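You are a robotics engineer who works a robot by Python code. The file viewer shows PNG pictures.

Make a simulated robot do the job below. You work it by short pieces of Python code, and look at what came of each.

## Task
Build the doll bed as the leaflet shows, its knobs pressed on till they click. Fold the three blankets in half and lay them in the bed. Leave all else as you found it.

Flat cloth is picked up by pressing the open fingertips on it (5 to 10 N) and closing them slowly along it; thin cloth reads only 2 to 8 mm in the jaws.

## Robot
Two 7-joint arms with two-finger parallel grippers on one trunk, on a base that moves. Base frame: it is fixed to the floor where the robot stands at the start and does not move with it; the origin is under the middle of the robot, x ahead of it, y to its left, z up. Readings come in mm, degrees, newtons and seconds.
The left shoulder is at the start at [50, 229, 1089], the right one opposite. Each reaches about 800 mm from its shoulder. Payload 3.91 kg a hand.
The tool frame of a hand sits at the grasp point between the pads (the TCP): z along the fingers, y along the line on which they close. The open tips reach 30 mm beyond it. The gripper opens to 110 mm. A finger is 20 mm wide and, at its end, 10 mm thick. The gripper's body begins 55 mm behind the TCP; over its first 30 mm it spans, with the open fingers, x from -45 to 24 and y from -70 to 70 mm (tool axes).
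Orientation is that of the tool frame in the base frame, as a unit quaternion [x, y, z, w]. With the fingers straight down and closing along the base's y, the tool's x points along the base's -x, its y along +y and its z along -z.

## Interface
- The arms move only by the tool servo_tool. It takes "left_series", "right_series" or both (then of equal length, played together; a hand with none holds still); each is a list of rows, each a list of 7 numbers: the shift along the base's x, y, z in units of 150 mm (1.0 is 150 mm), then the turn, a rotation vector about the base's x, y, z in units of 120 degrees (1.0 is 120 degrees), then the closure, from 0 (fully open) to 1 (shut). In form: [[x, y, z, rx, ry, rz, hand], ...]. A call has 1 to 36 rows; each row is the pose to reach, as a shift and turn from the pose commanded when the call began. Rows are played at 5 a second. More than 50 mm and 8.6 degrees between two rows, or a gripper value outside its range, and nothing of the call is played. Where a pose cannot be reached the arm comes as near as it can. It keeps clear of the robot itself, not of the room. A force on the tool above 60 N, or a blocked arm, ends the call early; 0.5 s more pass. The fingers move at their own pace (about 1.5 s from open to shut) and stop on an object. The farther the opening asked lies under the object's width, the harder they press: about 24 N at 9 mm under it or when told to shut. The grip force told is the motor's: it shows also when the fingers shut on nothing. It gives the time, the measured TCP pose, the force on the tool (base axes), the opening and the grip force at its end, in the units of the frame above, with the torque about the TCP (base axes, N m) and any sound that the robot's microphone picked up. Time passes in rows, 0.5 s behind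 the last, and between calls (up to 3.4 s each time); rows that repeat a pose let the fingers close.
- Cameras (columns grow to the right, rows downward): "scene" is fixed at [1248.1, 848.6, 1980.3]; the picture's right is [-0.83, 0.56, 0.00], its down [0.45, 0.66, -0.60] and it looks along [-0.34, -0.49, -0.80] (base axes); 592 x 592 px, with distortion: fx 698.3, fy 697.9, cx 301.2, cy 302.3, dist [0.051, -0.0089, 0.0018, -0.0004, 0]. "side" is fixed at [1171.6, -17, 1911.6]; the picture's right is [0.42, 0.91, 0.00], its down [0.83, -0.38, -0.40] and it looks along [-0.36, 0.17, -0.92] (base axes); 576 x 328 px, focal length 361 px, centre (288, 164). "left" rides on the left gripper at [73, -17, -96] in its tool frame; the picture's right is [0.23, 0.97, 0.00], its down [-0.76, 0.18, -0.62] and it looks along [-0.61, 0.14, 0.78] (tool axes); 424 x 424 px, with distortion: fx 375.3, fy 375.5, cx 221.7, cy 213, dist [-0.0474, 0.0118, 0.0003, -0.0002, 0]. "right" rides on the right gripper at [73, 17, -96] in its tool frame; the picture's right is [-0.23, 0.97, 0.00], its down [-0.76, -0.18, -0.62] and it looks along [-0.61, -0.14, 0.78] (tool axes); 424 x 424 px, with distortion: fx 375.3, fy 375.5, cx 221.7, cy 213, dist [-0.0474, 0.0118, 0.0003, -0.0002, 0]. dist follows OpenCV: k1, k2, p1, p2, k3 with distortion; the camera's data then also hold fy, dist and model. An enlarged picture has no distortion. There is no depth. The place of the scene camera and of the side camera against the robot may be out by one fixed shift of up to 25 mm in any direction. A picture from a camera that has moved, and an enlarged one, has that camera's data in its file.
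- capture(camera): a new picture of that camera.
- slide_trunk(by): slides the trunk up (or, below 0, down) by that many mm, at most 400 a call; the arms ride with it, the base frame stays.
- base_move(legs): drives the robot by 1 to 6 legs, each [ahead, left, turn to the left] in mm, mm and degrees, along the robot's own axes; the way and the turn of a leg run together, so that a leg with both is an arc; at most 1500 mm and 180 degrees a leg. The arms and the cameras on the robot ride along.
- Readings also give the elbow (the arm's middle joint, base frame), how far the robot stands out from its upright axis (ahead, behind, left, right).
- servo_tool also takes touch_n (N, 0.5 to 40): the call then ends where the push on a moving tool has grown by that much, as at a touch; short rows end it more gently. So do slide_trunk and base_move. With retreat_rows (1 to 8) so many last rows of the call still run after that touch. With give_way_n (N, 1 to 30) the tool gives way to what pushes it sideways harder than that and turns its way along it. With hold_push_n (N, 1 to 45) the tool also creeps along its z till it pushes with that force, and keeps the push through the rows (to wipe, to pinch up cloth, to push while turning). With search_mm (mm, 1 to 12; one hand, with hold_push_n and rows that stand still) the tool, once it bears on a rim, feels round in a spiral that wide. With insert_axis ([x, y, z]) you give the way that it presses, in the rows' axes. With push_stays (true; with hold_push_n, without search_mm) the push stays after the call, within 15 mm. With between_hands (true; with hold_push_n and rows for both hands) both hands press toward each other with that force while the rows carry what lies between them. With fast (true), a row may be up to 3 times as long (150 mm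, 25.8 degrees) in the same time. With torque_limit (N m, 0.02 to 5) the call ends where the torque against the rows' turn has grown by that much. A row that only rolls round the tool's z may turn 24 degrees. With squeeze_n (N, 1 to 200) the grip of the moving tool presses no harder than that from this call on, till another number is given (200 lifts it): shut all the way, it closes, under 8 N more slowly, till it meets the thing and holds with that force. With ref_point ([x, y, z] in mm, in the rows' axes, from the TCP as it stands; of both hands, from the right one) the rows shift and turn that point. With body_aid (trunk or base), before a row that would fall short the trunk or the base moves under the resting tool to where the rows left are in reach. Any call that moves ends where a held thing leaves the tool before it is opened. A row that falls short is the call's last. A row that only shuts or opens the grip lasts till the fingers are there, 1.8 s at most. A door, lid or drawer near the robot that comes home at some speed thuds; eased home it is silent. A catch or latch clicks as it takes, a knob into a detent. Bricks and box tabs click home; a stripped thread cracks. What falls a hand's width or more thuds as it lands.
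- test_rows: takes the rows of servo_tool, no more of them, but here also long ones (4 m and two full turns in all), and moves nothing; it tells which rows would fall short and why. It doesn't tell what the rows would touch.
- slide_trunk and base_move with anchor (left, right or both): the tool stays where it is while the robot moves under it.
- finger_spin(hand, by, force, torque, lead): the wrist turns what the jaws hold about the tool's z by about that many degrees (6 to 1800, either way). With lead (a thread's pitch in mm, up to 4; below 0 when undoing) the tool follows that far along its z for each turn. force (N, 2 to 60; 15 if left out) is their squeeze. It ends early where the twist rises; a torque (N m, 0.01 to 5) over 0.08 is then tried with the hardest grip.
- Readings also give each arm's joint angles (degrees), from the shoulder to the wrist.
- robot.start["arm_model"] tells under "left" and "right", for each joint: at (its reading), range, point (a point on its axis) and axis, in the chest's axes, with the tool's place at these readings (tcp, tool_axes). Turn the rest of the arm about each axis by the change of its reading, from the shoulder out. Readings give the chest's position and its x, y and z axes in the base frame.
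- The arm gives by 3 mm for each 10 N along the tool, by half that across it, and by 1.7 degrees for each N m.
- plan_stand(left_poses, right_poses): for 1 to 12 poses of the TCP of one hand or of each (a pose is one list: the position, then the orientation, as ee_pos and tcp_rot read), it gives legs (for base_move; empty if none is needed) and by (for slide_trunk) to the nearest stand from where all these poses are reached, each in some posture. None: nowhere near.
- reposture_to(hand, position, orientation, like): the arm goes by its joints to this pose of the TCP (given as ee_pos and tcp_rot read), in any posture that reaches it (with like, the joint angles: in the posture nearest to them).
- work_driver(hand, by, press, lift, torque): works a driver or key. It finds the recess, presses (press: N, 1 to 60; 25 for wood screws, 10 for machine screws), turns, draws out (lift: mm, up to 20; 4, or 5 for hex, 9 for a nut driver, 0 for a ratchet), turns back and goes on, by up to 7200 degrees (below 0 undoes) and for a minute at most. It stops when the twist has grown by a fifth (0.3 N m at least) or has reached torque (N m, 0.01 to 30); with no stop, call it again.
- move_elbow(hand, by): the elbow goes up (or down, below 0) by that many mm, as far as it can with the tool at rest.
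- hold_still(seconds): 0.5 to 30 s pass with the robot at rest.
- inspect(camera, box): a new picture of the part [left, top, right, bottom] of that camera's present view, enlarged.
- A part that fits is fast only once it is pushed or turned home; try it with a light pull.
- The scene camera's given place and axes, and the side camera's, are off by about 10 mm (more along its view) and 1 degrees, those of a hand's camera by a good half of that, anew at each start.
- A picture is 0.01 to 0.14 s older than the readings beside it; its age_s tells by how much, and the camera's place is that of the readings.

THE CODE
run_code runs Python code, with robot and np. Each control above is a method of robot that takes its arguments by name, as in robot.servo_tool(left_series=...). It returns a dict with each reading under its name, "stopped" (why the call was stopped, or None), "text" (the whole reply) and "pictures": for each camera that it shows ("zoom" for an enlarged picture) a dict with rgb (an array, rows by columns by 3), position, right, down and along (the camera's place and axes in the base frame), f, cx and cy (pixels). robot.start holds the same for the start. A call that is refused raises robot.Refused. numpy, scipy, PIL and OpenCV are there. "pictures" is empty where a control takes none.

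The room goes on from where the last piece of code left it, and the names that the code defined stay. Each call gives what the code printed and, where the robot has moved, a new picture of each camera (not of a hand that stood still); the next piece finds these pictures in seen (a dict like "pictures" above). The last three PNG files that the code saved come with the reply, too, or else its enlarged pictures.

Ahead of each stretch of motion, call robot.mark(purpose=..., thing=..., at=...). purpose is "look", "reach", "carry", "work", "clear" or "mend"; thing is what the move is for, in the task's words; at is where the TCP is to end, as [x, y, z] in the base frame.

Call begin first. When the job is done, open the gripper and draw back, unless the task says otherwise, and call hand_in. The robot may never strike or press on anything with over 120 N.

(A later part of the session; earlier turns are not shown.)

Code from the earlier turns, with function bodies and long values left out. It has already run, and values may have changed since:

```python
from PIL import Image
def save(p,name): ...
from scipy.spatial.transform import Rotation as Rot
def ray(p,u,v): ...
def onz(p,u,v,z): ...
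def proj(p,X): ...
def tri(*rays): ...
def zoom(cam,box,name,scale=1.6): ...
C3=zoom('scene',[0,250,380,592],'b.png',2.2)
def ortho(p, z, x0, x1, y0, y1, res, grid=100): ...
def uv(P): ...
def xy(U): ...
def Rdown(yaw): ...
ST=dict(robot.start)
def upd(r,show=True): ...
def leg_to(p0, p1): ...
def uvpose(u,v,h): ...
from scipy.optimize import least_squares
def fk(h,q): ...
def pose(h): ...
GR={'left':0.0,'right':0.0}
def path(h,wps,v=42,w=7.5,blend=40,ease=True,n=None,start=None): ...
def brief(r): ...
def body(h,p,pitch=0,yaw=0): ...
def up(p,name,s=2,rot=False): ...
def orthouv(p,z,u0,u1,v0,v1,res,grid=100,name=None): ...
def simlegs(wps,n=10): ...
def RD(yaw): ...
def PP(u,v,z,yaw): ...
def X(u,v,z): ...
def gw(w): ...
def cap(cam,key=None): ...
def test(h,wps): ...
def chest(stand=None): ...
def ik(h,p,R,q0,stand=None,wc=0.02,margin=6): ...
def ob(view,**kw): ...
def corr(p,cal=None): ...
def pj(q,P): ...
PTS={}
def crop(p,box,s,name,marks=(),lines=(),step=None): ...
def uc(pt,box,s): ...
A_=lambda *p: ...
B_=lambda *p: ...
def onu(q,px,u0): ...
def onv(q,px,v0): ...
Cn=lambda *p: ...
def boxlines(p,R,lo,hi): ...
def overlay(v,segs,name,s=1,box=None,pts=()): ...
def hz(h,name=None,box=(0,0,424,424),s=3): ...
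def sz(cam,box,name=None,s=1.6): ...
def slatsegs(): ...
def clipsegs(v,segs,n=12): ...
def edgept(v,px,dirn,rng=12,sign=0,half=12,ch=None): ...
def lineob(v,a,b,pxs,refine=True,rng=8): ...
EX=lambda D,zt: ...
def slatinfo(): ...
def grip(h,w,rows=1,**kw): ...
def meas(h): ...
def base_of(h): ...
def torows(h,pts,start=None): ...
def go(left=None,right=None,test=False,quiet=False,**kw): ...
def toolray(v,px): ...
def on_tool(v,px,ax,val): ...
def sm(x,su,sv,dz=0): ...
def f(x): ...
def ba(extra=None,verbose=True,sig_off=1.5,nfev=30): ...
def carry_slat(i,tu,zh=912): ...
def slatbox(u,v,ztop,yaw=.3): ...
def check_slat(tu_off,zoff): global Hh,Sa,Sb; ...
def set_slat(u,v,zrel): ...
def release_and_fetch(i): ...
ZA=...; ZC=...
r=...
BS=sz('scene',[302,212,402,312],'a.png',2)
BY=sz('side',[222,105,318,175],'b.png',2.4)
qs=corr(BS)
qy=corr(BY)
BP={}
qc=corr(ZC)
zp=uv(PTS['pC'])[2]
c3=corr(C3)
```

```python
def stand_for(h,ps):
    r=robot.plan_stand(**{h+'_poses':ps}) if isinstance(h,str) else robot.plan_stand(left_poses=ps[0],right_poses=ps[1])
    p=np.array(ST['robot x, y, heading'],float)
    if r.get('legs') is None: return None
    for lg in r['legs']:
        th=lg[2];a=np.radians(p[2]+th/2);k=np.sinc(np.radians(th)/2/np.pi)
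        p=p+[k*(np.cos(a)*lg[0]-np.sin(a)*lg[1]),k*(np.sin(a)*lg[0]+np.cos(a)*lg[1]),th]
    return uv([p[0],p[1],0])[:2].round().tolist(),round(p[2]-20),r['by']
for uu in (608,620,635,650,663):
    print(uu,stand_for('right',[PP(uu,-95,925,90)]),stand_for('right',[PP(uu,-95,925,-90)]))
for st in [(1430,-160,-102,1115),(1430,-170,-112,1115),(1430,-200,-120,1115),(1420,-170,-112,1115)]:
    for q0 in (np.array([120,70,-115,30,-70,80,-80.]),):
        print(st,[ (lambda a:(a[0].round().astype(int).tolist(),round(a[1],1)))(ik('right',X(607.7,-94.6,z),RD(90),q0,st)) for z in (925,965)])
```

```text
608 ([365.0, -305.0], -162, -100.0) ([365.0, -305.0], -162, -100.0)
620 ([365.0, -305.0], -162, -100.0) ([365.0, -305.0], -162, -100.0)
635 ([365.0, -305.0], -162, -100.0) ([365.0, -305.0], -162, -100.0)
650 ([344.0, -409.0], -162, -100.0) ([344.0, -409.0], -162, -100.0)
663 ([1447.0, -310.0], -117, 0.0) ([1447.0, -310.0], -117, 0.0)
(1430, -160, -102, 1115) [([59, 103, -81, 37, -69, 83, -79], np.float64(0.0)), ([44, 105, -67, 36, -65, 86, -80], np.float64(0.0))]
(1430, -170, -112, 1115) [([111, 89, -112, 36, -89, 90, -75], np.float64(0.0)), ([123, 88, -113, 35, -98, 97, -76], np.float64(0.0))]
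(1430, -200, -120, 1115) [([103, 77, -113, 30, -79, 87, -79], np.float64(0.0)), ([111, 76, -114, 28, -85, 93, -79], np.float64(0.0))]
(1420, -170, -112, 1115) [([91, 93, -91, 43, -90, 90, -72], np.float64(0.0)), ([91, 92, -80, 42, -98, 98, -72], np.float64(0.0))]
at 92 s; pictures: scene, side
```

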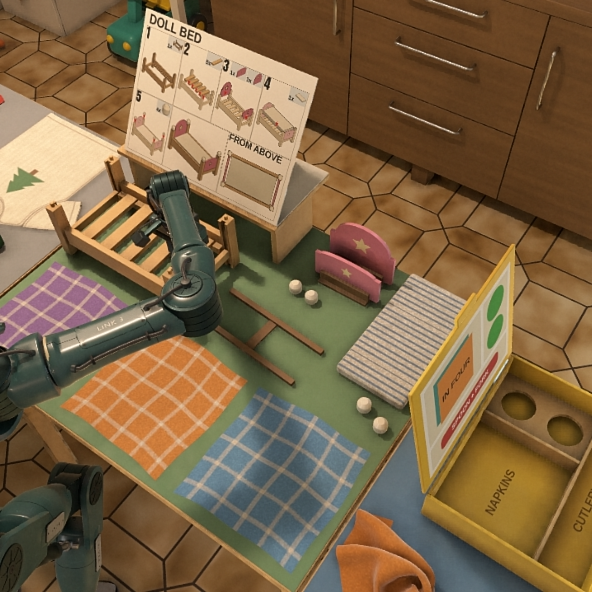

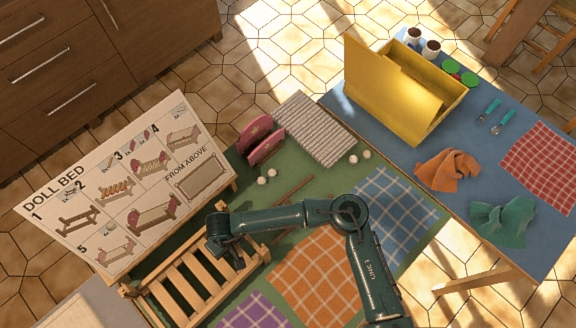

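```python
print('back edge',uv(onz(qs,122,178,801)),uv(onz(qs,1184,700,801)))
robot.mark(purpose='clear',thing='slat 5',at=list(X(832,-387,950)))
r=upd(robot.slide_trunk(by=70),False);brief(r)
legs,o=simlegs([(1434,-165,-108)],4);print(legs,o)
robot.mark(purpose='reach',thing='head board',at=list(X(608,-95,925)))
r=upd(robot.base_move(legs=legs),False);brief(r)
CMD={'left':None,'right':None}
r=test('right',[(X(850,-400,1010),RD(200)),(X(800,-190,1020),RD(140)),(X(680,-100,1000),RD(100)),(X(607.7,-94.6,985),RD(90)),(X(607.7,-94.6,925),RD(90)),(X(607.7,-94.6,955),RD(90)),(X(630,-94.6,1030),RD(90)),(X(800,-150,1090),RD(110)),(X(832,-400,1090),RD(170))])
```

```text
back edge [ 558.7 -254.5  801. ] [556.5 -20.  801. ]
t=93.8 stopped=None
 left uv[1173.9 -848.  1209. ] zax[-0.621, -0.334, -0.709] yax[0.473, -0.881, 0.0] F[-0.3 -0.1 -0.5] T[-0.1, 0.04, 0.06] w109.9 gf0.0 q[-25 139  56 122  94 -61  71] elb[1560.3 -916.9 1373. ]
 right uv[ 832.3 -387.2  948.9] zax[0.0, 0.002, -1.0] yax[0.005, -1.0, -0.002] F[0.  0.  0.5] T[0.01, 0.0, 0.0] w42.0 gf0.1 q[  96   66 -102   86  -87   84 -127] elb[1027.6 -161.6 1169.1]
 base uv[1466.9 -477. ] hd -146.6 chest z 1157
 stops so far: 1
[[-232.59518943706485, -219.37785069722355, 38.599999999999994]] [[1478.7 -398.  -136.9]
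 [1477.  -318.2 -127.3]
 [1462.  -239.8 -117.7]
 [1434.  -165.  -108. ]]
t=96.6 stopped=None
 left uv[1439.9 -640.9 1210.3] zax[-0.277, -0.648, -0.709] yax[0.92, -0.392, -0.001] F[-0.2  0.1 -0.4] T[-0.11, -0.04, 0.08] w109.9 gf0.1 q[-25 139  56 122  94 -61  71] elb[1785.4 -453.9 1372.9]
 right uv[ 885.5 -494.3  949.9] zax[0.0, 0.0, -1.0] yax[0.628, -0.778, 0.0] F[-0.2  0.1  0.5] T[-0.01, -0.03, 0.0] w42.0 gf0.1 q[  97   66 -102   86  -87   84 -127] elb[ 897.1 -195.7 1169.1]
 base uv[1440.  -167.1] hd -108.3 chest z 1157
 stops so far: 1
every row is in reach
at 97 s; pictures: scene, right, left, side
```

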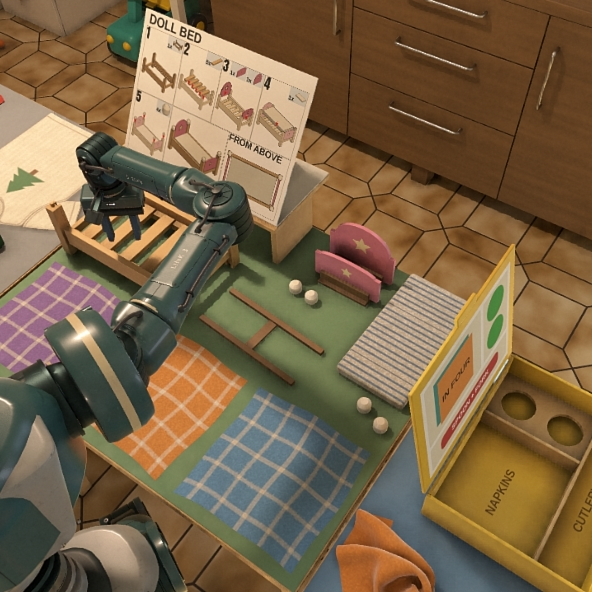

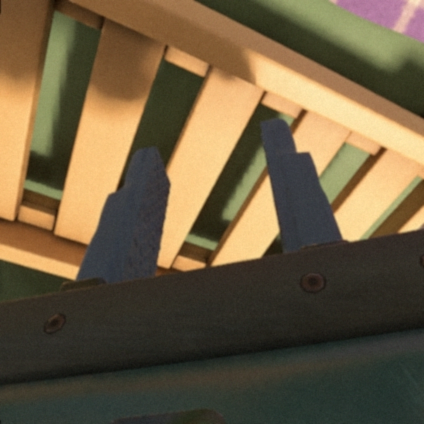

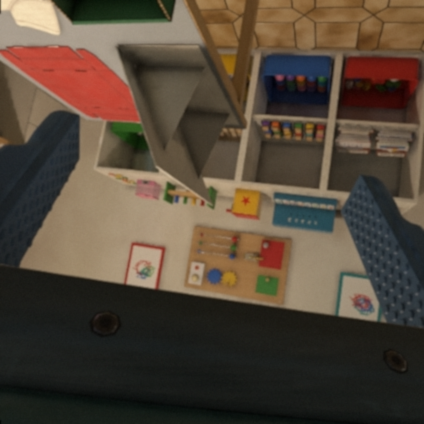

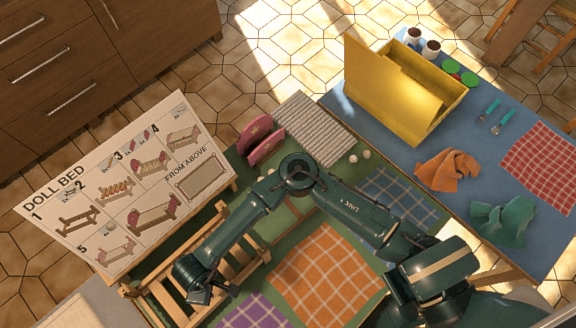

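```python
pr=path('right',[(X(865,-440,1005),RD(200),gw(42)),(X(800,-200,1015),RD(140),gw(38)),(X(608,-94.6,1005),RD(90),gw(36)),(X(607.7,-94.6,978),RD(90),gw(36))],blend=[40,80,25])
print([uv(a[0]).round().astype(int).tolist() for a in pr])
go(right=pr,test=True)
robot.mark(purpose='reach',thing='head board',at=list(X(607.7,-94.6,925)))
r=go(right=pr)
def boardsegs(c,yaw,hs,ht,th=7.5):
    # c: bottom centre (u,v,z); board's width runs along direction yaw (table axes)
    R=Rot.from_euler('z',20+yaw,degrees=True);p=X(*c);sg=[]
    xs=np.linspace(-69,69,15);prof=[(-77.5,0),(-77.5,hs),(-69,hs)]+[(x,hs+(ht-hs)*np.sqrt(max(0,1-(x/69.5)**2))) for x in xs]+[(69,hs),(77.5,hs),(77.5,0),(-77.5,0)]
    for y in(-th/2,th/2):
        P=[p+R.apply([a,y,b]) for a,b in prof];sg+=list(zip(P[:-1],P[1:]))
    return sg
H9=hz('right')
overlay(H9,clipsegs(H9,boardsegs((607.7,-94.6,809),90,79.5,124)+boardsegs((663.5,-94.6,809),90,65,84),3),'a.png')
Sa=sz('scene',[302,190,402,290]);p,R=pose('right')
def fingersegs(h):
    p,R=pose(h);w=ST[h+'_width']/2
    return boxlines(p,R,(-10,w,0),(10,w+10,30))+boxlines(p,R,(-10,-w-10,0),(10,-w,30))
overlay(Sa,fingersegs('right')+boardsegs((607.7,-94.6,809),90,79.5,124),'b.png')
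```

```text
[[881, -483, 961], [873, -462, 982], [866, -439, 998], [858, -413, 1005], [850, -384, 1007], [842, -356, 1009], [834, -327, 1010], [827, -298, 1011], [819, -269, 1012], [808, -242, 1013], [794, -218, 1013], [776, -196, 1013], [754, -177, 1012], [728, -160, 1011], [700, -145, 1010], [673, -130, 1008], [645, -115, 1007], [619, -101, 1004], [608, -95, 990], [608, -95, 978]]
20 every row is in reach
t=100.9 stopped=None
 left uv[1440.  -640.7 1210.3] zax[-0.277, -0.648, -0.709] yax[0.92, -0.392, -0.001] F[ 0.3 -0.1 -0.4] T[-0.11, 0.0, 0.03] w109.9 gf0.1 q[-25 139  56 122  94 -61  71] elb[1784.5 -453.8 1374. ]
 right uv[607.8 -93.8 978. ] zax[0.003, 0.002, -1.0] yax[-1.0, 0.001, -0.003] F[ 0.2 -0.2  0.2] T[0.01, 0.04, 0.0] w36.0 gf0.1 q[ 96  92 -92  31 -94  92 -79] elb[ 905.2  -57.  1158. ]
 base uv[1439.9 -166.8] hd -108.3 chest z 1157
 right joints allow a turn about the tool's z of: [250.0, -90.0] | stops so far: 1
at 101 s; pictures: scene, right, side, a.png, b.png
```

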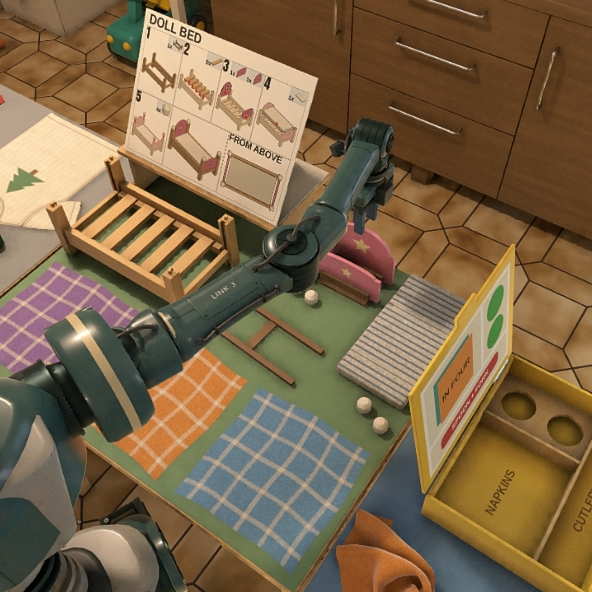

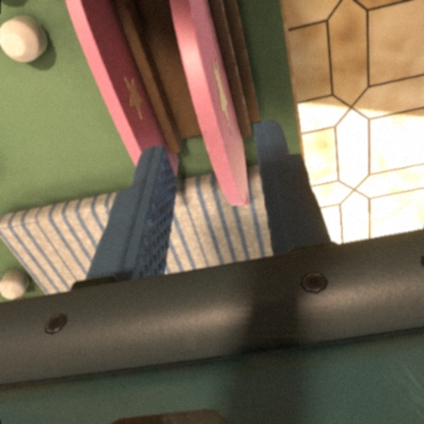

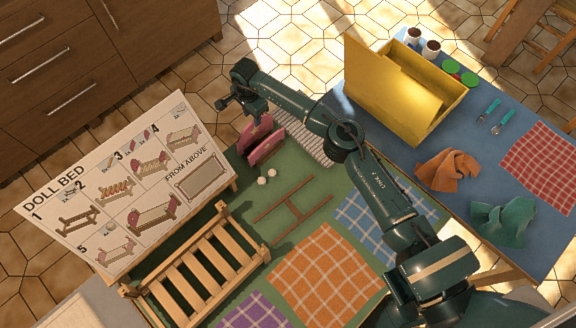

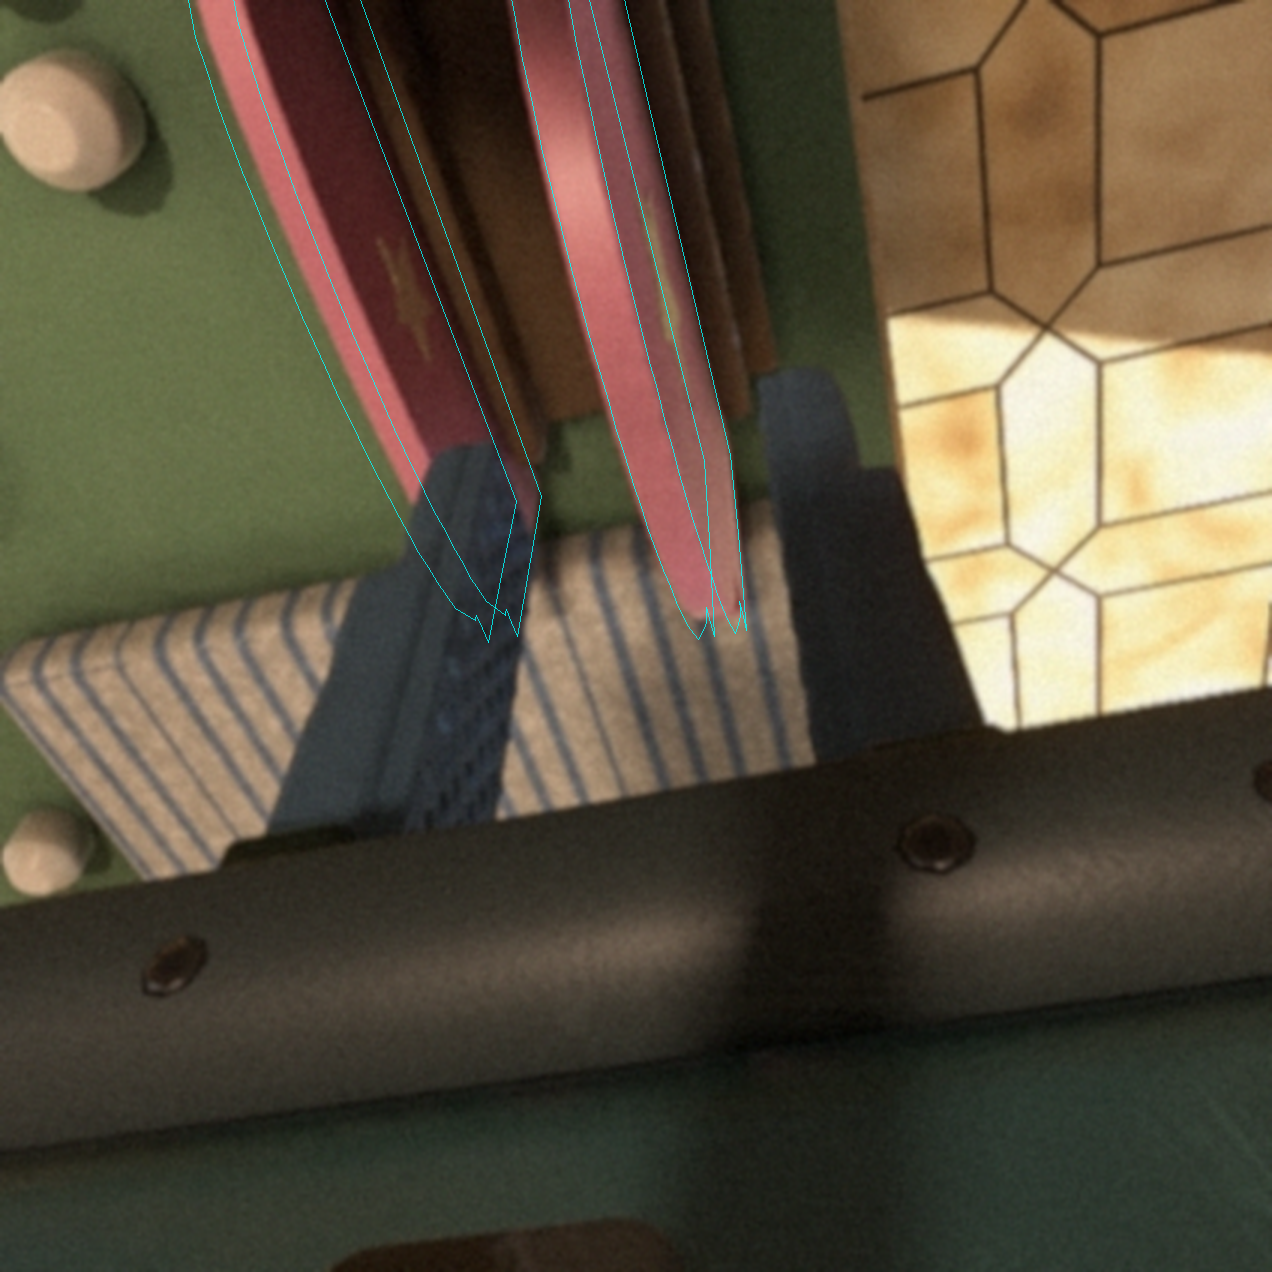

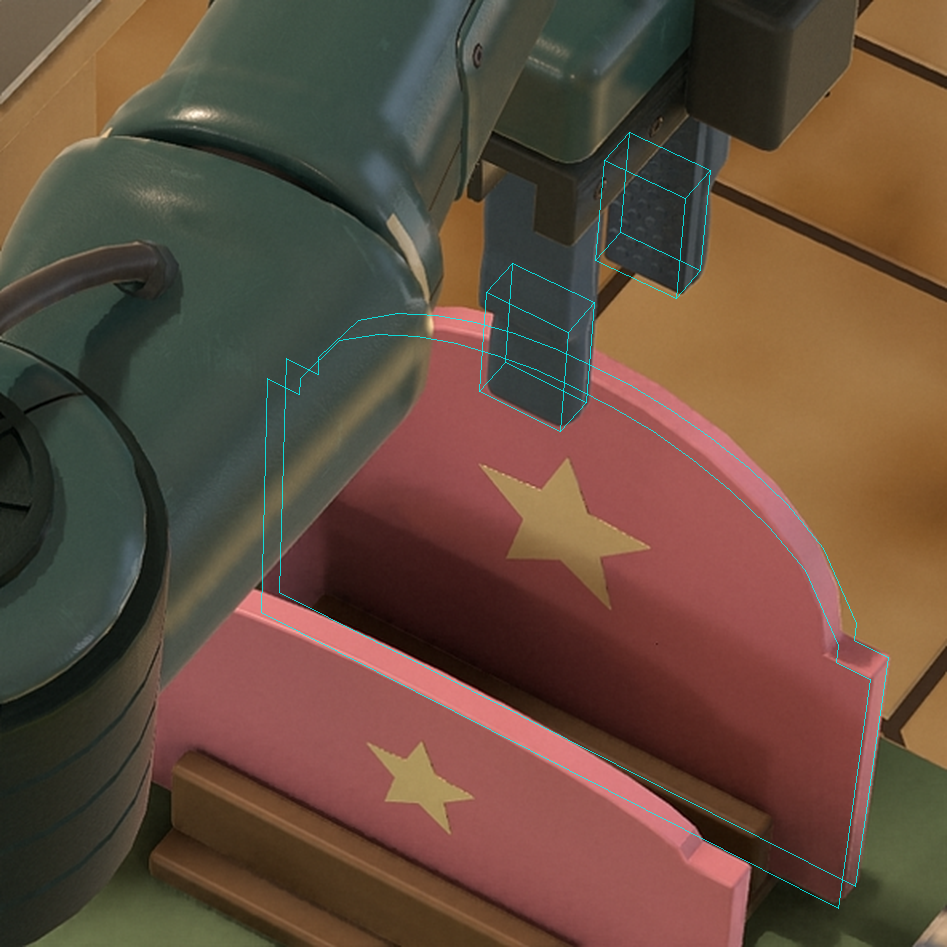

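```python
pr=path('right',[(X(607.8,-94.6,930),RD(90),gw(30))],v=25)
pr+=[pr[-1],(pr[-1][0],pr[-1][1],1.0)]
r=go(right=pr)
H10=hz('right','a.png',s=2)
Sa=sz('scene',[302,190,402,290]);overlay(Sa,fingersegs('right')+boardsegs((607.7,-94.6,809),90,79.5,128),'b.png')
```

```text
t=102.8 stopped=None
 left uv[1440.  -640.8 1210.2] zax[-0.277, -0.648, -0.709] yax[0.92, -0.392, -0.001] F[-0.1 -0.4 -0.3] T[-0.06, -0.03, 0.06] w109.9 gf0.0 q[-25 139  56 122  94 -61  71] elb[1784.5 -453.8 1374. ]
 right uv[607.9 -94.9 929.6] zax[-0.007, -0.0, -1.0] yax[-1.0, -0.002, 0.007] F[0.1 0.1 0.3] T[-0.01, -0.02, 0.01] w7.7 gf23.4 q[  88   92 -101   32  -78   82  -79] elb[ 905.2  -57.  1153. ]
 base uv[1439.9 -166.8] hd -108.3 chest z 1157
 right joints allow a turn about the tool's z of: [250.0, -90.0] | stops so far: 1
at 103 s; pictures: scene, right, side, a.png, b.png
```

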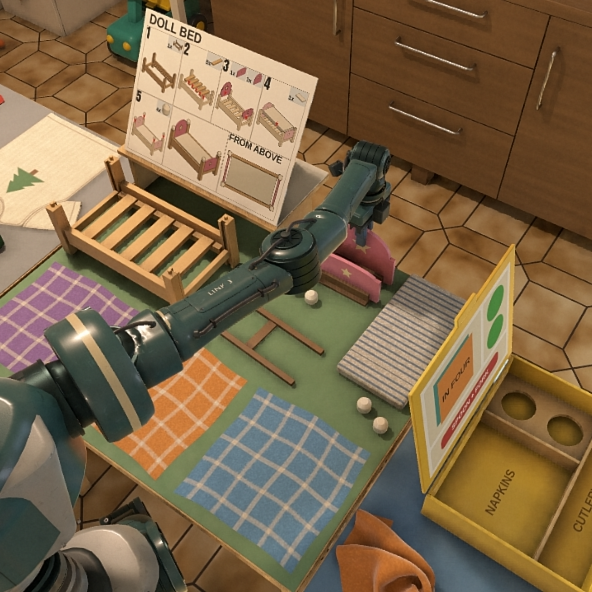

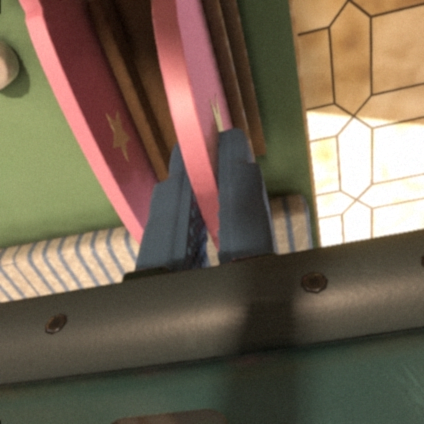

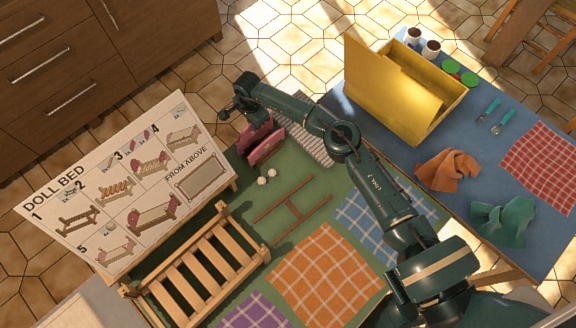

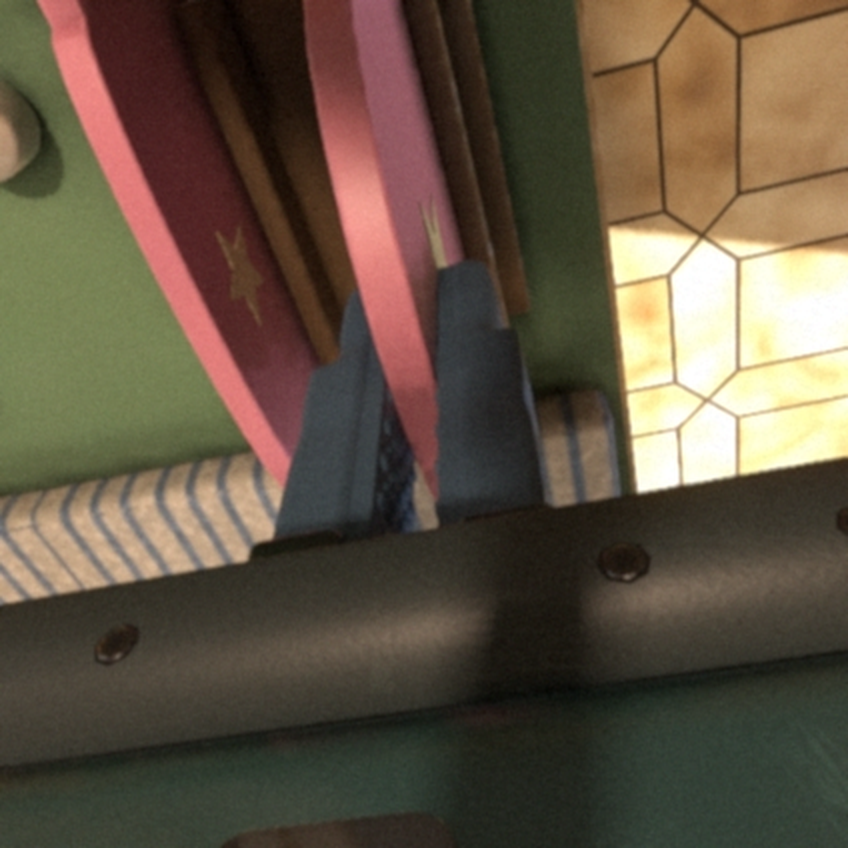

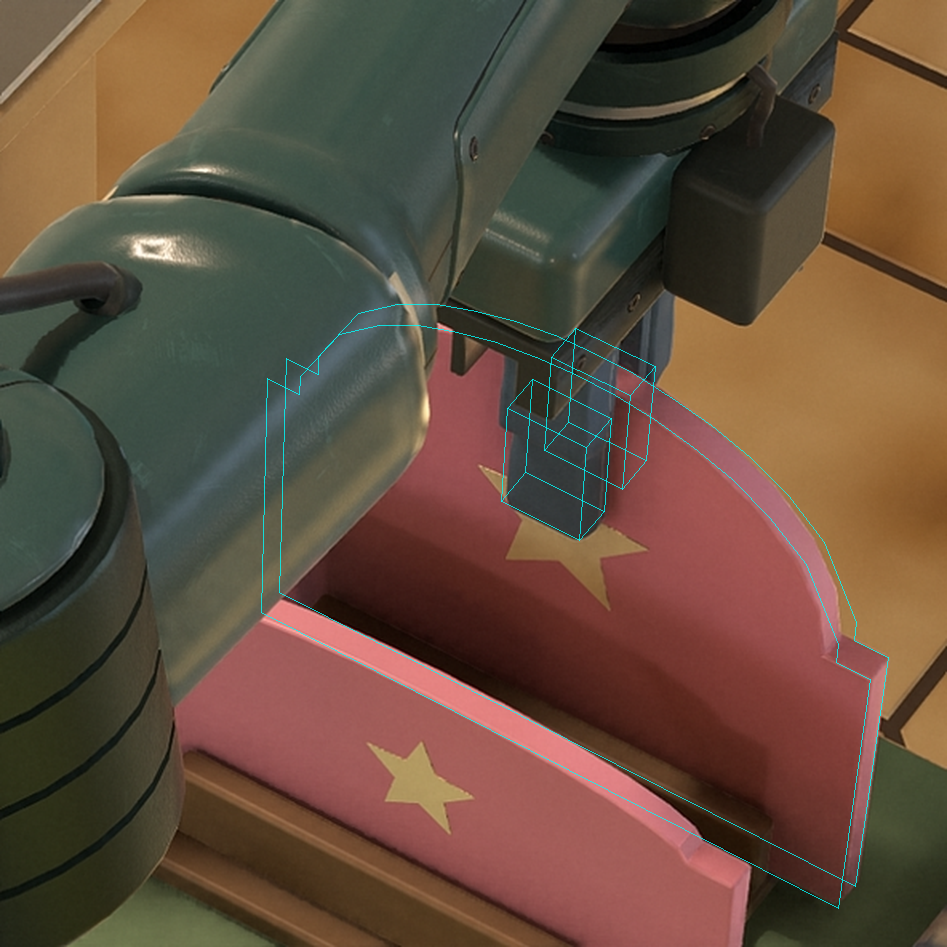

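```python
g=GR['right']
pre=[(X(607.8,-94.8,z),RD(90),g) for z in (938,955)]
pr=pre+path('right',[(X(612,-95,1045),RD(90)),(X(790,-135,1085),RD(120)),(X(832,-300,1085),RD(165)),(X(832,-520,1085),RD(180))],blend=[25,70,70],start=pre[-1][:2],v=40,w=7)
print([uv(a[0]).round().astype(int).tolist() for a in pr])
t=go(right=pr,test=True)
robot.mark(purpose='carry',thing='head board',at=list(X(832,-657,978)))
if 'every row' in t['text']:
    r=go(right=pr)
    b=ST['robot x, y, heading'];B=uv([b[0],b[1],0])
    legs,o=simlegs([(B[0],B[1]-137,b[2]-20)],2);print(legs)
    r=upd(robot.base_move(legs=legs),False);brief(r)
    CMD={'left':None,'right':None}
    H11=hz('right','a.png')
```

```text
[[608, -95, 938], [608, -95, 955], [609, -95, 976], [611, -95, 1015], [622, -97, 1045], [657, -105, 1055], [693, -113, 1063], [730, -122, 1072], [762, -135, 1078], [783, -154, 1082], [796, -172, 1084], [805, -194, 1085], [811, -218, 1085], [817, -243, 1085], [823, -268, 1085], [827, -293, 1085], [830, -327, 1085], [832, -366, 1085], [832, -404, 1085], [832, -443, 1085], [832, -481, 1085], [832, -508, 1085], [832, -520, 1085]]
23 every row is in reach
t=107.9 stopped=None
 left uv[1440.  -641.1 1210.1] zax[-0.277, -0.648, -0.709] yax[0.92, -0.392, -0.001] F[-0.  -0.1 -0.5] T[-0.11, -0.03, 0.06] w109.9 gf0.1 q[-25 139  56 122  94 -61  71] elb[1784.6 -453.7 1372.9]
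 right uv[ 832.  -520.7 1085.4] zax[0.004, 0.001, -1.0] yax[-0.003, -1.0, -0.001] F[-0.  -0.3 -0.7] T[0.04, 0.01, 0.01] w7.7 gf24.2 q[  93   55  -70   62  -99  111 -102] elb[ 911.6 -249.9 1174.1]
 base uv[1439.9 -166.8] hd -108.3 chest z 1157
 right joints allow a turn about the tool's z of: [270.0, -70.0] | stops so far: 1
[[130.07129043694084, 43.016966467534616, 0.0]]
t=109.5 stopped=None
 left uv[1441.1 -776.7 1209.5] zax[-0.277, -0.648, -0.709] yax[0.92, -0.392, -0.001] F[-0.1 -0.3 -0.5] T[-0.09, -0.02, 0.06] w109.9 gf0.1 q[-25 139  56 122  94 -61  71] elb[1785.6 -588.1 1373.1]
 right uv[ 833.2 -656.3 1085.3] zax[-0.001, 0.006, -1.0] yax[-0.001, -1.0, -0.006] F[-0.3 -0.3 -0.4] T[0.04, -0.02, 0.0] w7.7 gf23.2 q[  93   56  -70   62  -99  111 -102] elb[ 912.2 -385.4 1173.9]
 base uv[1436.8 -302. ] hd -107.7 chest z 1157
 stops so far: 1
at 109 s; pictures: scene, right, left, side, a.png
```

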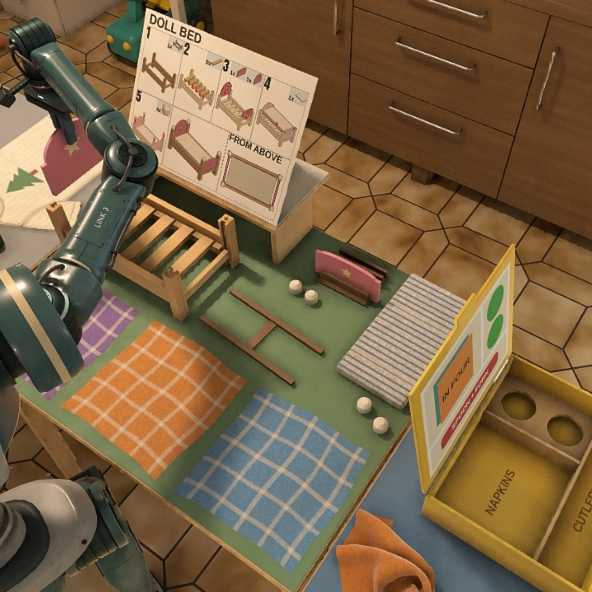

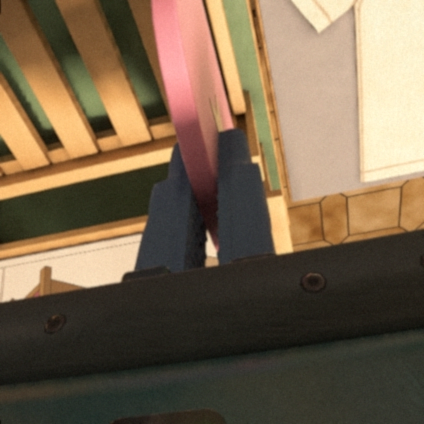

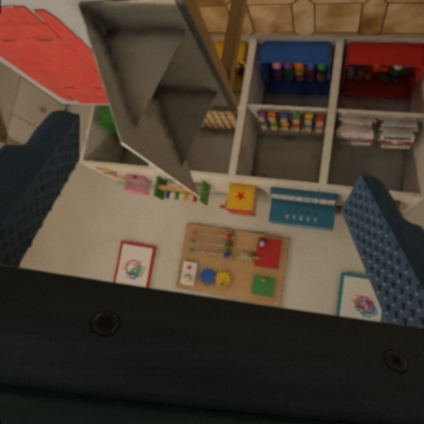

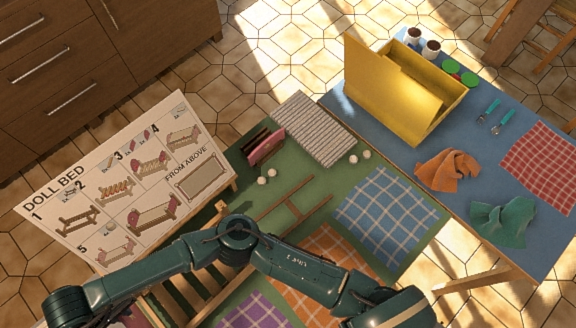

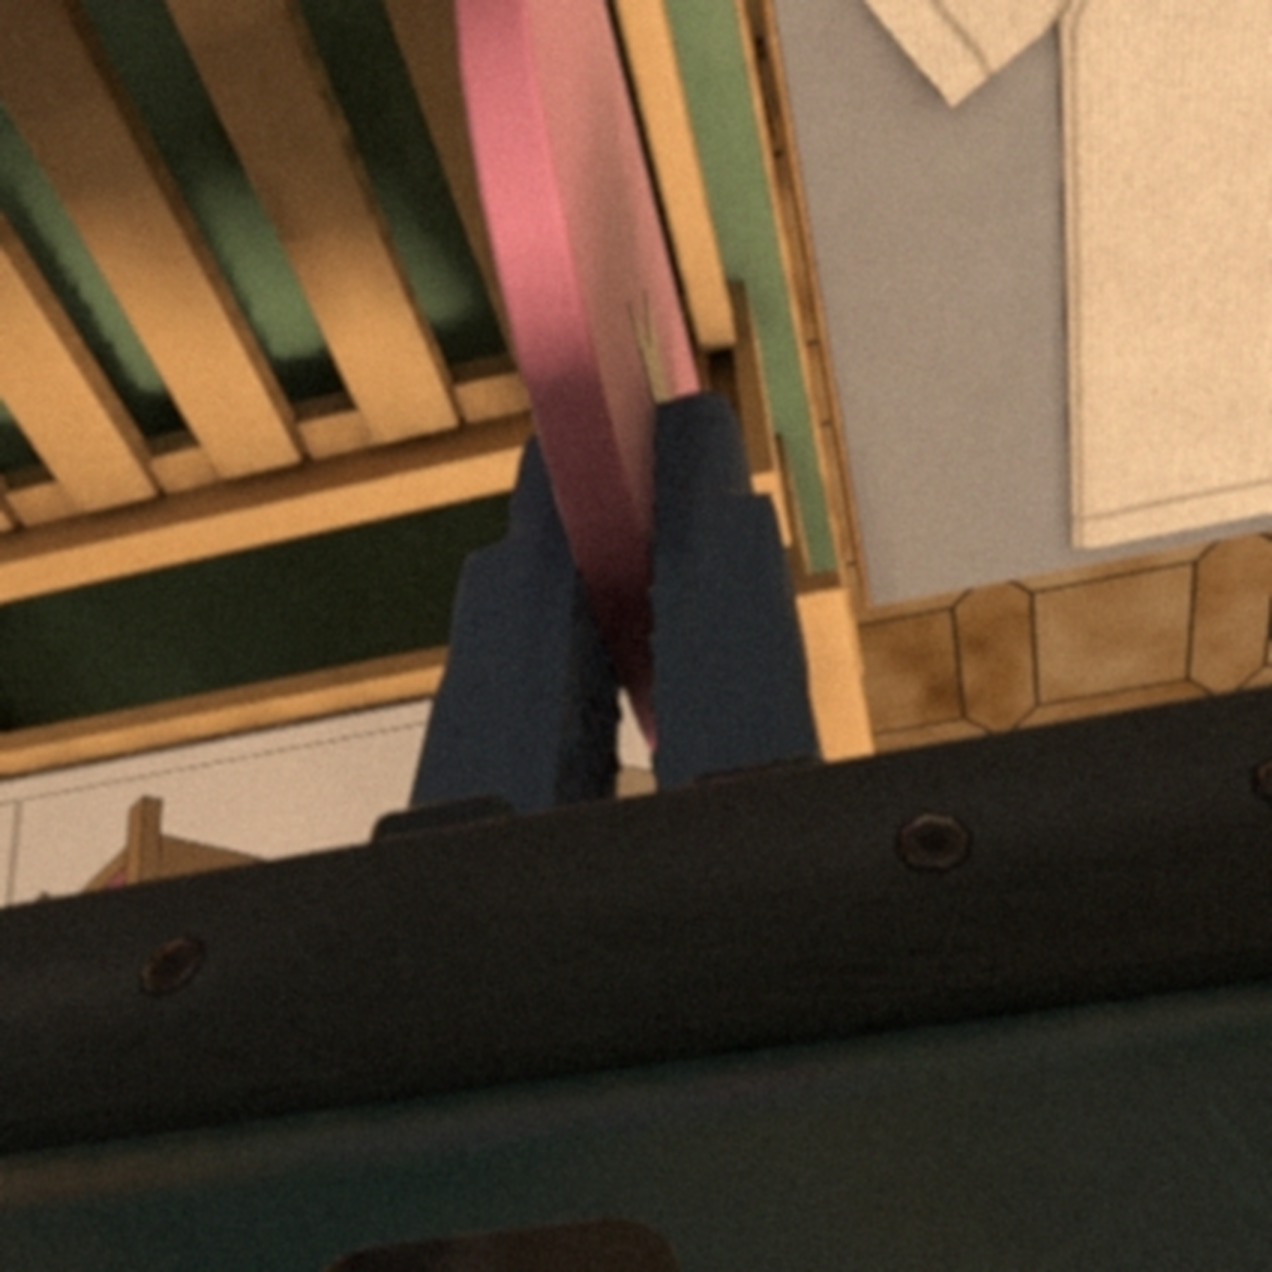

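```python
def postsegs(u,v,s):  # s=+1: groove opens toward +u
    R=Rot.from_euler('z',20,degrees=True);p=X(u,v,940);sg=[]
    P=[(-10.7,-11.4),(-10.7,11.4),(13.3,11.4),(13.3,5.3),(6.7,5.3),(6.7,-5.3),(13.3,-5.3),(13.3,-11.4)]
    P=[p+R.apply([a*s,b,0]) for a,b in P];sg+=list(zip(P,P[1:]+P[:1]))
    c=[p+R.apply([3.7*np.cos(t),3.7*np.sin(t),8.4]) for t in np.linspace(0,6.283,13)];sg+=list(zip(c[:-1],c[1:]))
    return sg
def heldboard(hs,ht,dz):
    p,R=pose('right');sg=[]
    for a,b in boardsegs((0,0,0),-20,hs,ht):
        sg.append((p+R.apply([a[0],a[1],dz-a[2]]),p+R.apply([b[0],b[1],dz-b[2]])))
    return sg
POST={'A':(746.0,-657.6,1),'B':(917.7,-657.0,-1),'C':(745.7,-338.6,1),'D':(917.2,-338.4,-1)}
PS=sum([postsegs(*v) for v in POST.values()],[])
Sa=sz('scene',[20,125,120,225],None,2);overlay(Sa,PS+heldboard(79.5,128,120.6),'a.png')
overlay(ZA,PS,'b.png',3,(350,80,650,330))
bar=boxlines(X(832,-657.3,857),Rot.from_euler('z',20.2,degrees=True),(-73,-5.5,-.01),(73,5.5,0))
Hz=hz('right',None,(170,0,310,200),2.5)
overlay(Hz,clipsegs(Hz,PS+bar+heldboard(79.5,128,120.6),3),'c.png')
```

```text
at 109 s; pictures: a.png, b.png, c.png
```

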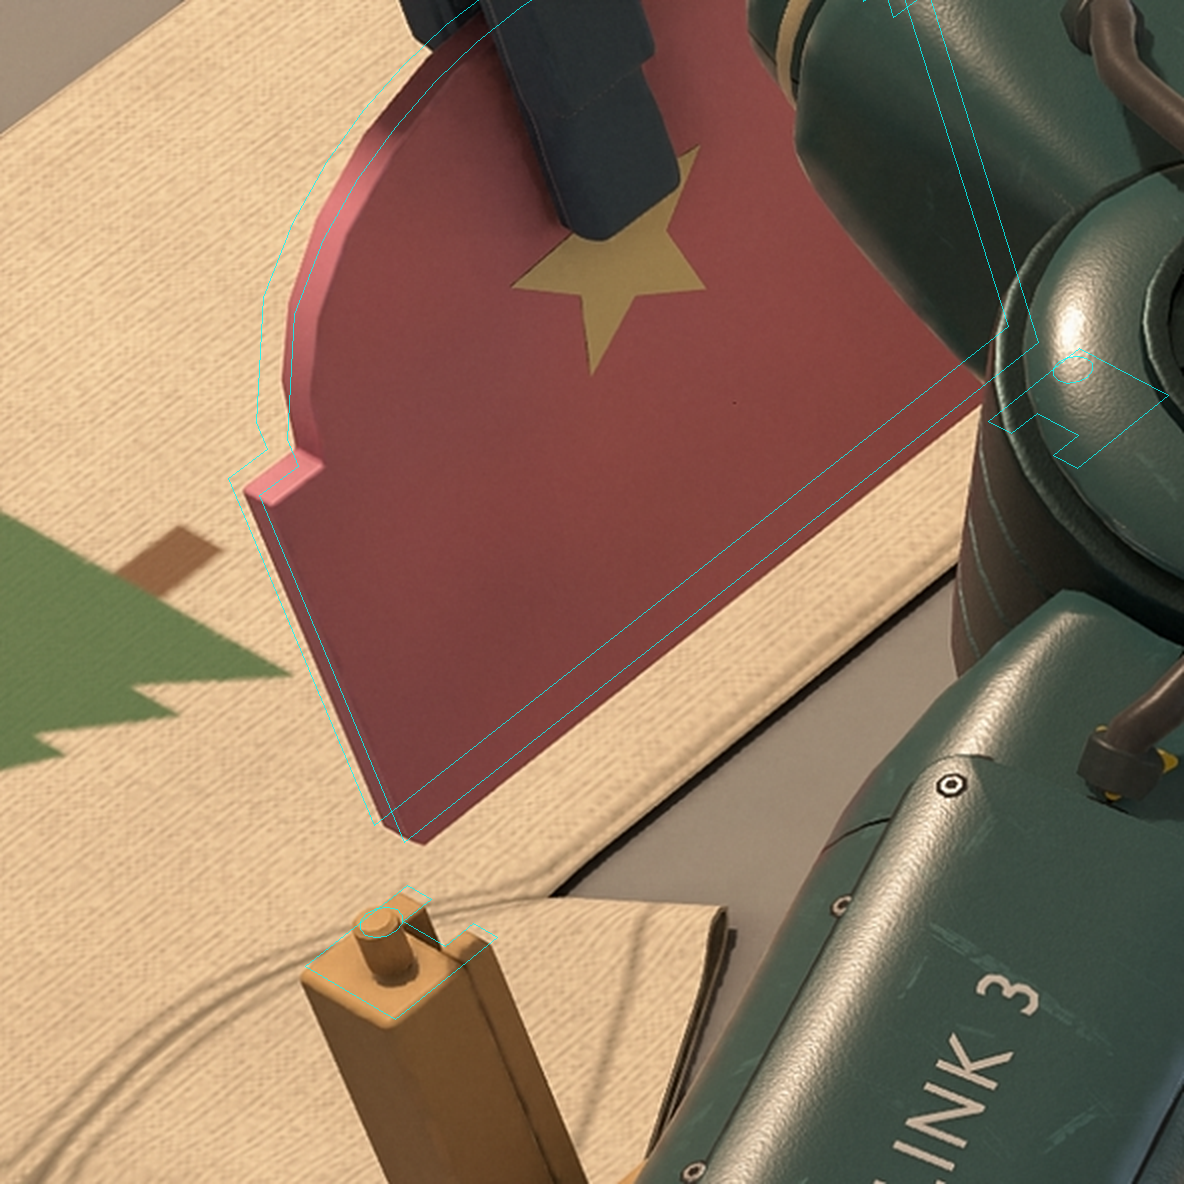

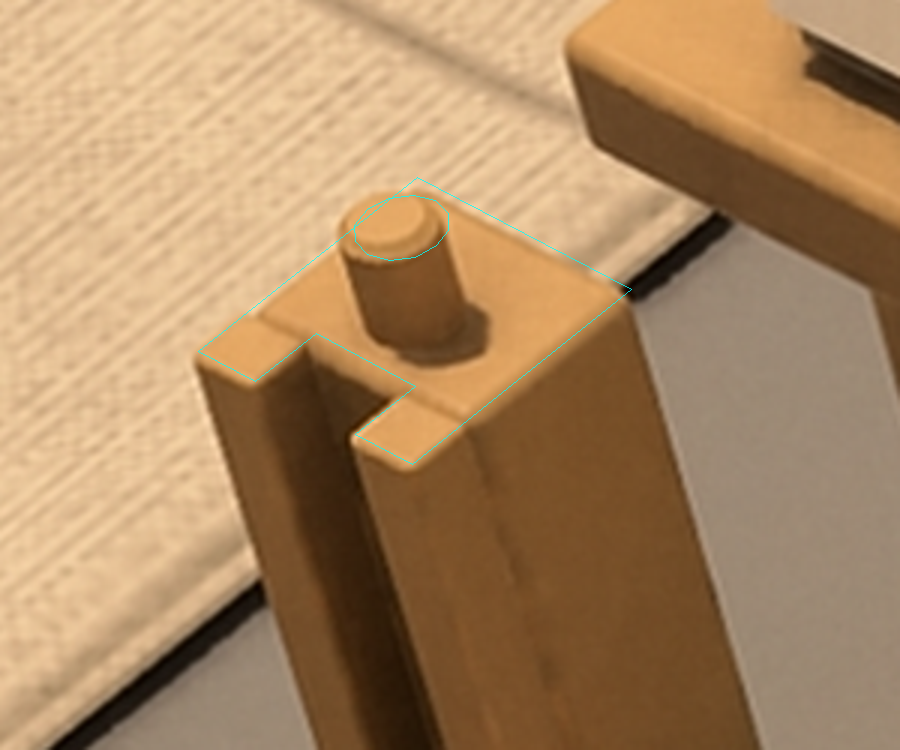

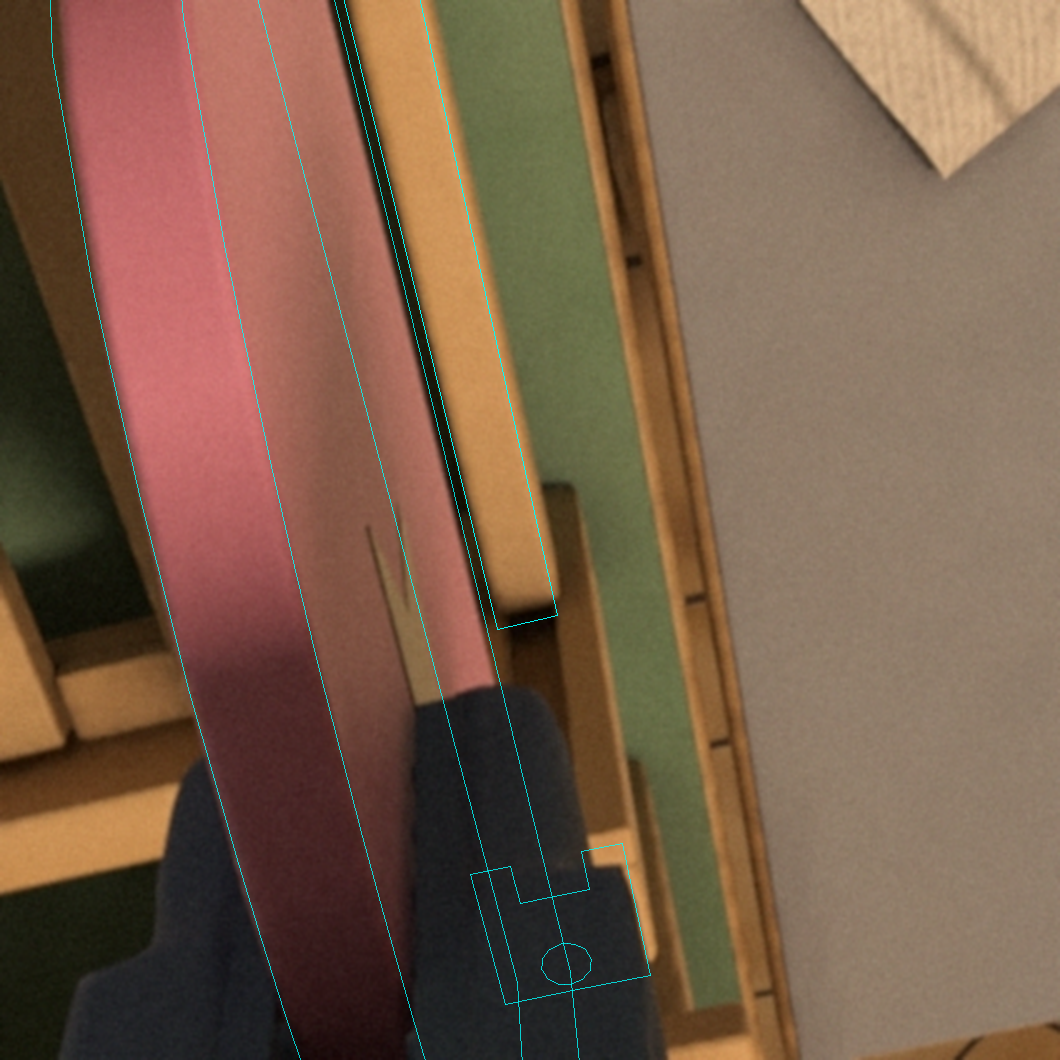

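```python
qb_=corr(Sa)
zP=938.7
print('B post',[uv(onz(qb_,*a,zP))[:2] for a in [(300,978),(390,1030),(494,943),(471,930),(404,890),(426,903)]])
qa_=corr(ZA);Aa=lambda *p:uc(p,(350,80),3)
print('A post',[uv(onz(qa_,*Aa(*a),zP))[:2] for a in [(194,357),(257,386),(351,438),(411,474),(630,297),(415,183),(311,339)]])
print('C post',[uv(onz(qc,*a,zP))[:2] for a in [(546,193),(566,207),(607,227),(627,240),(699,171),(617,129)]])
def fit_board(scene_obs,hand_obs,hand_lines,dz):
    p,R=pose('right')
    def f(x):
        Re=Rot.from_rotvec(np.radians(x[3:6]));p2=p+xy(x[:3]);R2=Re*R;res=[]
        for v,loc,px in scene_obs:
            t=np.array([loc[0]+x[6],loc[1]+x[7],dz-loc[2]+x[8]]);res+=list((pj(corr(v),p2+R2.apply(t))[0]-px)/2.5)
        def q_(v):
            q=corr(v);q['position']=p2+Re.apply(q['position']-p)
            for k in('right','down','along'): q[k]=Re.apply(q[k])
            return q
        for v,P,px in hand_obs: res+=list((pj(q_(v),X(*P))[0]-px)/3)
        for v,(A,B),px in hand_lines:
            a,b=pj(q_(v),np.array([X(*A),X(*B)]));d=(b-a)/np.linalg.norm(b-a);res.append((d[0]*(px[1]-a[1])-d[1]*(px[0]-a[0]))/2)
        return np.r_[res,x[:3]/4,x[3:6]/.3,x[6]/1,(x[7]+.3)/.4,x[8]/1]
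    s=least_squares(f,np.zeros(9));x=s.x
    Re=Rot.from_rotvec(np.radians(x[3:6]));p2=p+xy(x[:3]);R2=Re*R
    ends=[uv(p2+R2.apply([sx*77.5+x[6],x[7],dz+x[8]])) for sx in(-1,1)]
    with np.printoptions(precision=2): print('x',x);print('res',s.fun);print('bottom ends',ends,'mid',np.mean(ends,0),'tcp',uv(p))
    return np.mean(ends,0),ends
so=[(Sa,(21.9,-3.8,86),(511,288)),(Sa,(-21.9,-3.8,86),(699,146)),(Sa,(13.2,-3.8,60.2),(592,375)),(Sa,(-13.2,-3.8,60.2),(706,289)),(Sa,(77.5,-3.8,79.3),(272,506)),(Sa,(77.5,3.8,79.3),(244,491))]
ho=[(Hz,(759.3,-669.0,zP),(630,826)),(Hz,(735.3,-669.0,zP),(657,958)),(H11,(769,-571.3,857.4),(455,386))]
fit_board(so,ho[:2],[],120.6)
```

```text
B post [array([ 930.1, -668.3]), array([ 930. , -645.8]), array([ 904.9, -646.4]), array([ 904.9, -652.1]), array([ 904.7, -669.3]), array([ 904.7, -663.7])]
A post [array([ 759. , -670.2]), array([ 758.7, -663.8]), array([ 758.8, -653.5]), array([ 759.2, -646.8]), array([ 735. , -646.9]), array([ 734.9, -670.1]), array([ 752.4, -664.1])]
C post [array([ 757.4, -351.5]), array([ 758.1, -345.3]), array([ 757.8, -334.3]), array([ 758.3, -328.3]), array([ 733.7, -328.2]), array([ 733.8, -350.7])]
x [-1.38  1.44 -0.97 -0.1   0.26 -0.09  0.78 -0.33  0.64]
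res [-0.27 -0.07  0.28 -0.64  0.11  0.38 -0.65  0.29  0.99  0.31 -0.37 -0.68 -0.12  0.07  0.26  0.39 -0.35  0.36 -0.24 -0.34  0.88 -0.31  0.78 -0.07
  0.64]
bottom ends [array([ 754.36, -653.59,  963.54]), array([ 909.36, -654.05,  962.63])] mid [ 831.86 -653.82  963.09] tcp [ 833.16 -656.34 1085.3 ]
at 109 s; pictures: none, as the robot has not moved
```

```python
g=GR['right']
pts=[(X(833.2,-658.0,1078),RD(180.25),g),(X(833.2,-659.4,1069),RD(180.35),g),(X(833.2,-659.4,1065),RD(180.35),g)]
r=go(right=pts)
Sa=sz('scene',[20,125,120,225],None,2);Hz=hz('right',None,(170,0,310,200),2.5)
crop(Sa,(250,720,600,1060),3,'a.png',step=50);crop(Sa,(200,100,800,600),2,'b.png',step=50);Image.fromarray(Hz['rgb']).save('c.png')
```

```text
t=110.3 stopped=None
 left uv[1441.  -776.8 1209.8] zax[-0.277, -0.648, -0.709] yax[0.92, -0.392, -0.001] F[-0.1 -0.3 -0.3] T[-0.08, -0.02, 0.05] w109.9 gf0.0 q[-25 139  56 122  94 -61  71] elb[1786.3 -588.4 1372.9]
 right uv[ 833.1 -659.5 1065.2] zax[0.004, -0.003, -1.0] yax[0.007, -1.0, 0.003] F[ 0.2 -0.2 -0.4] T[0.02, 0.03, 0.0] w7.7 gf23.9 q[  91   56  -71   63  -99  108 -102] elb[ 910.7 -383.6 1165.9]
 base uv[1436.8 -302.6] hd -107.7 chest z 1157
 right joints allow a turn about the tool's z of: [270.0, -70.0] | stops so far: 1
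at 110 s; pictures: scene, right, side, a.png, b.png, c.png
```

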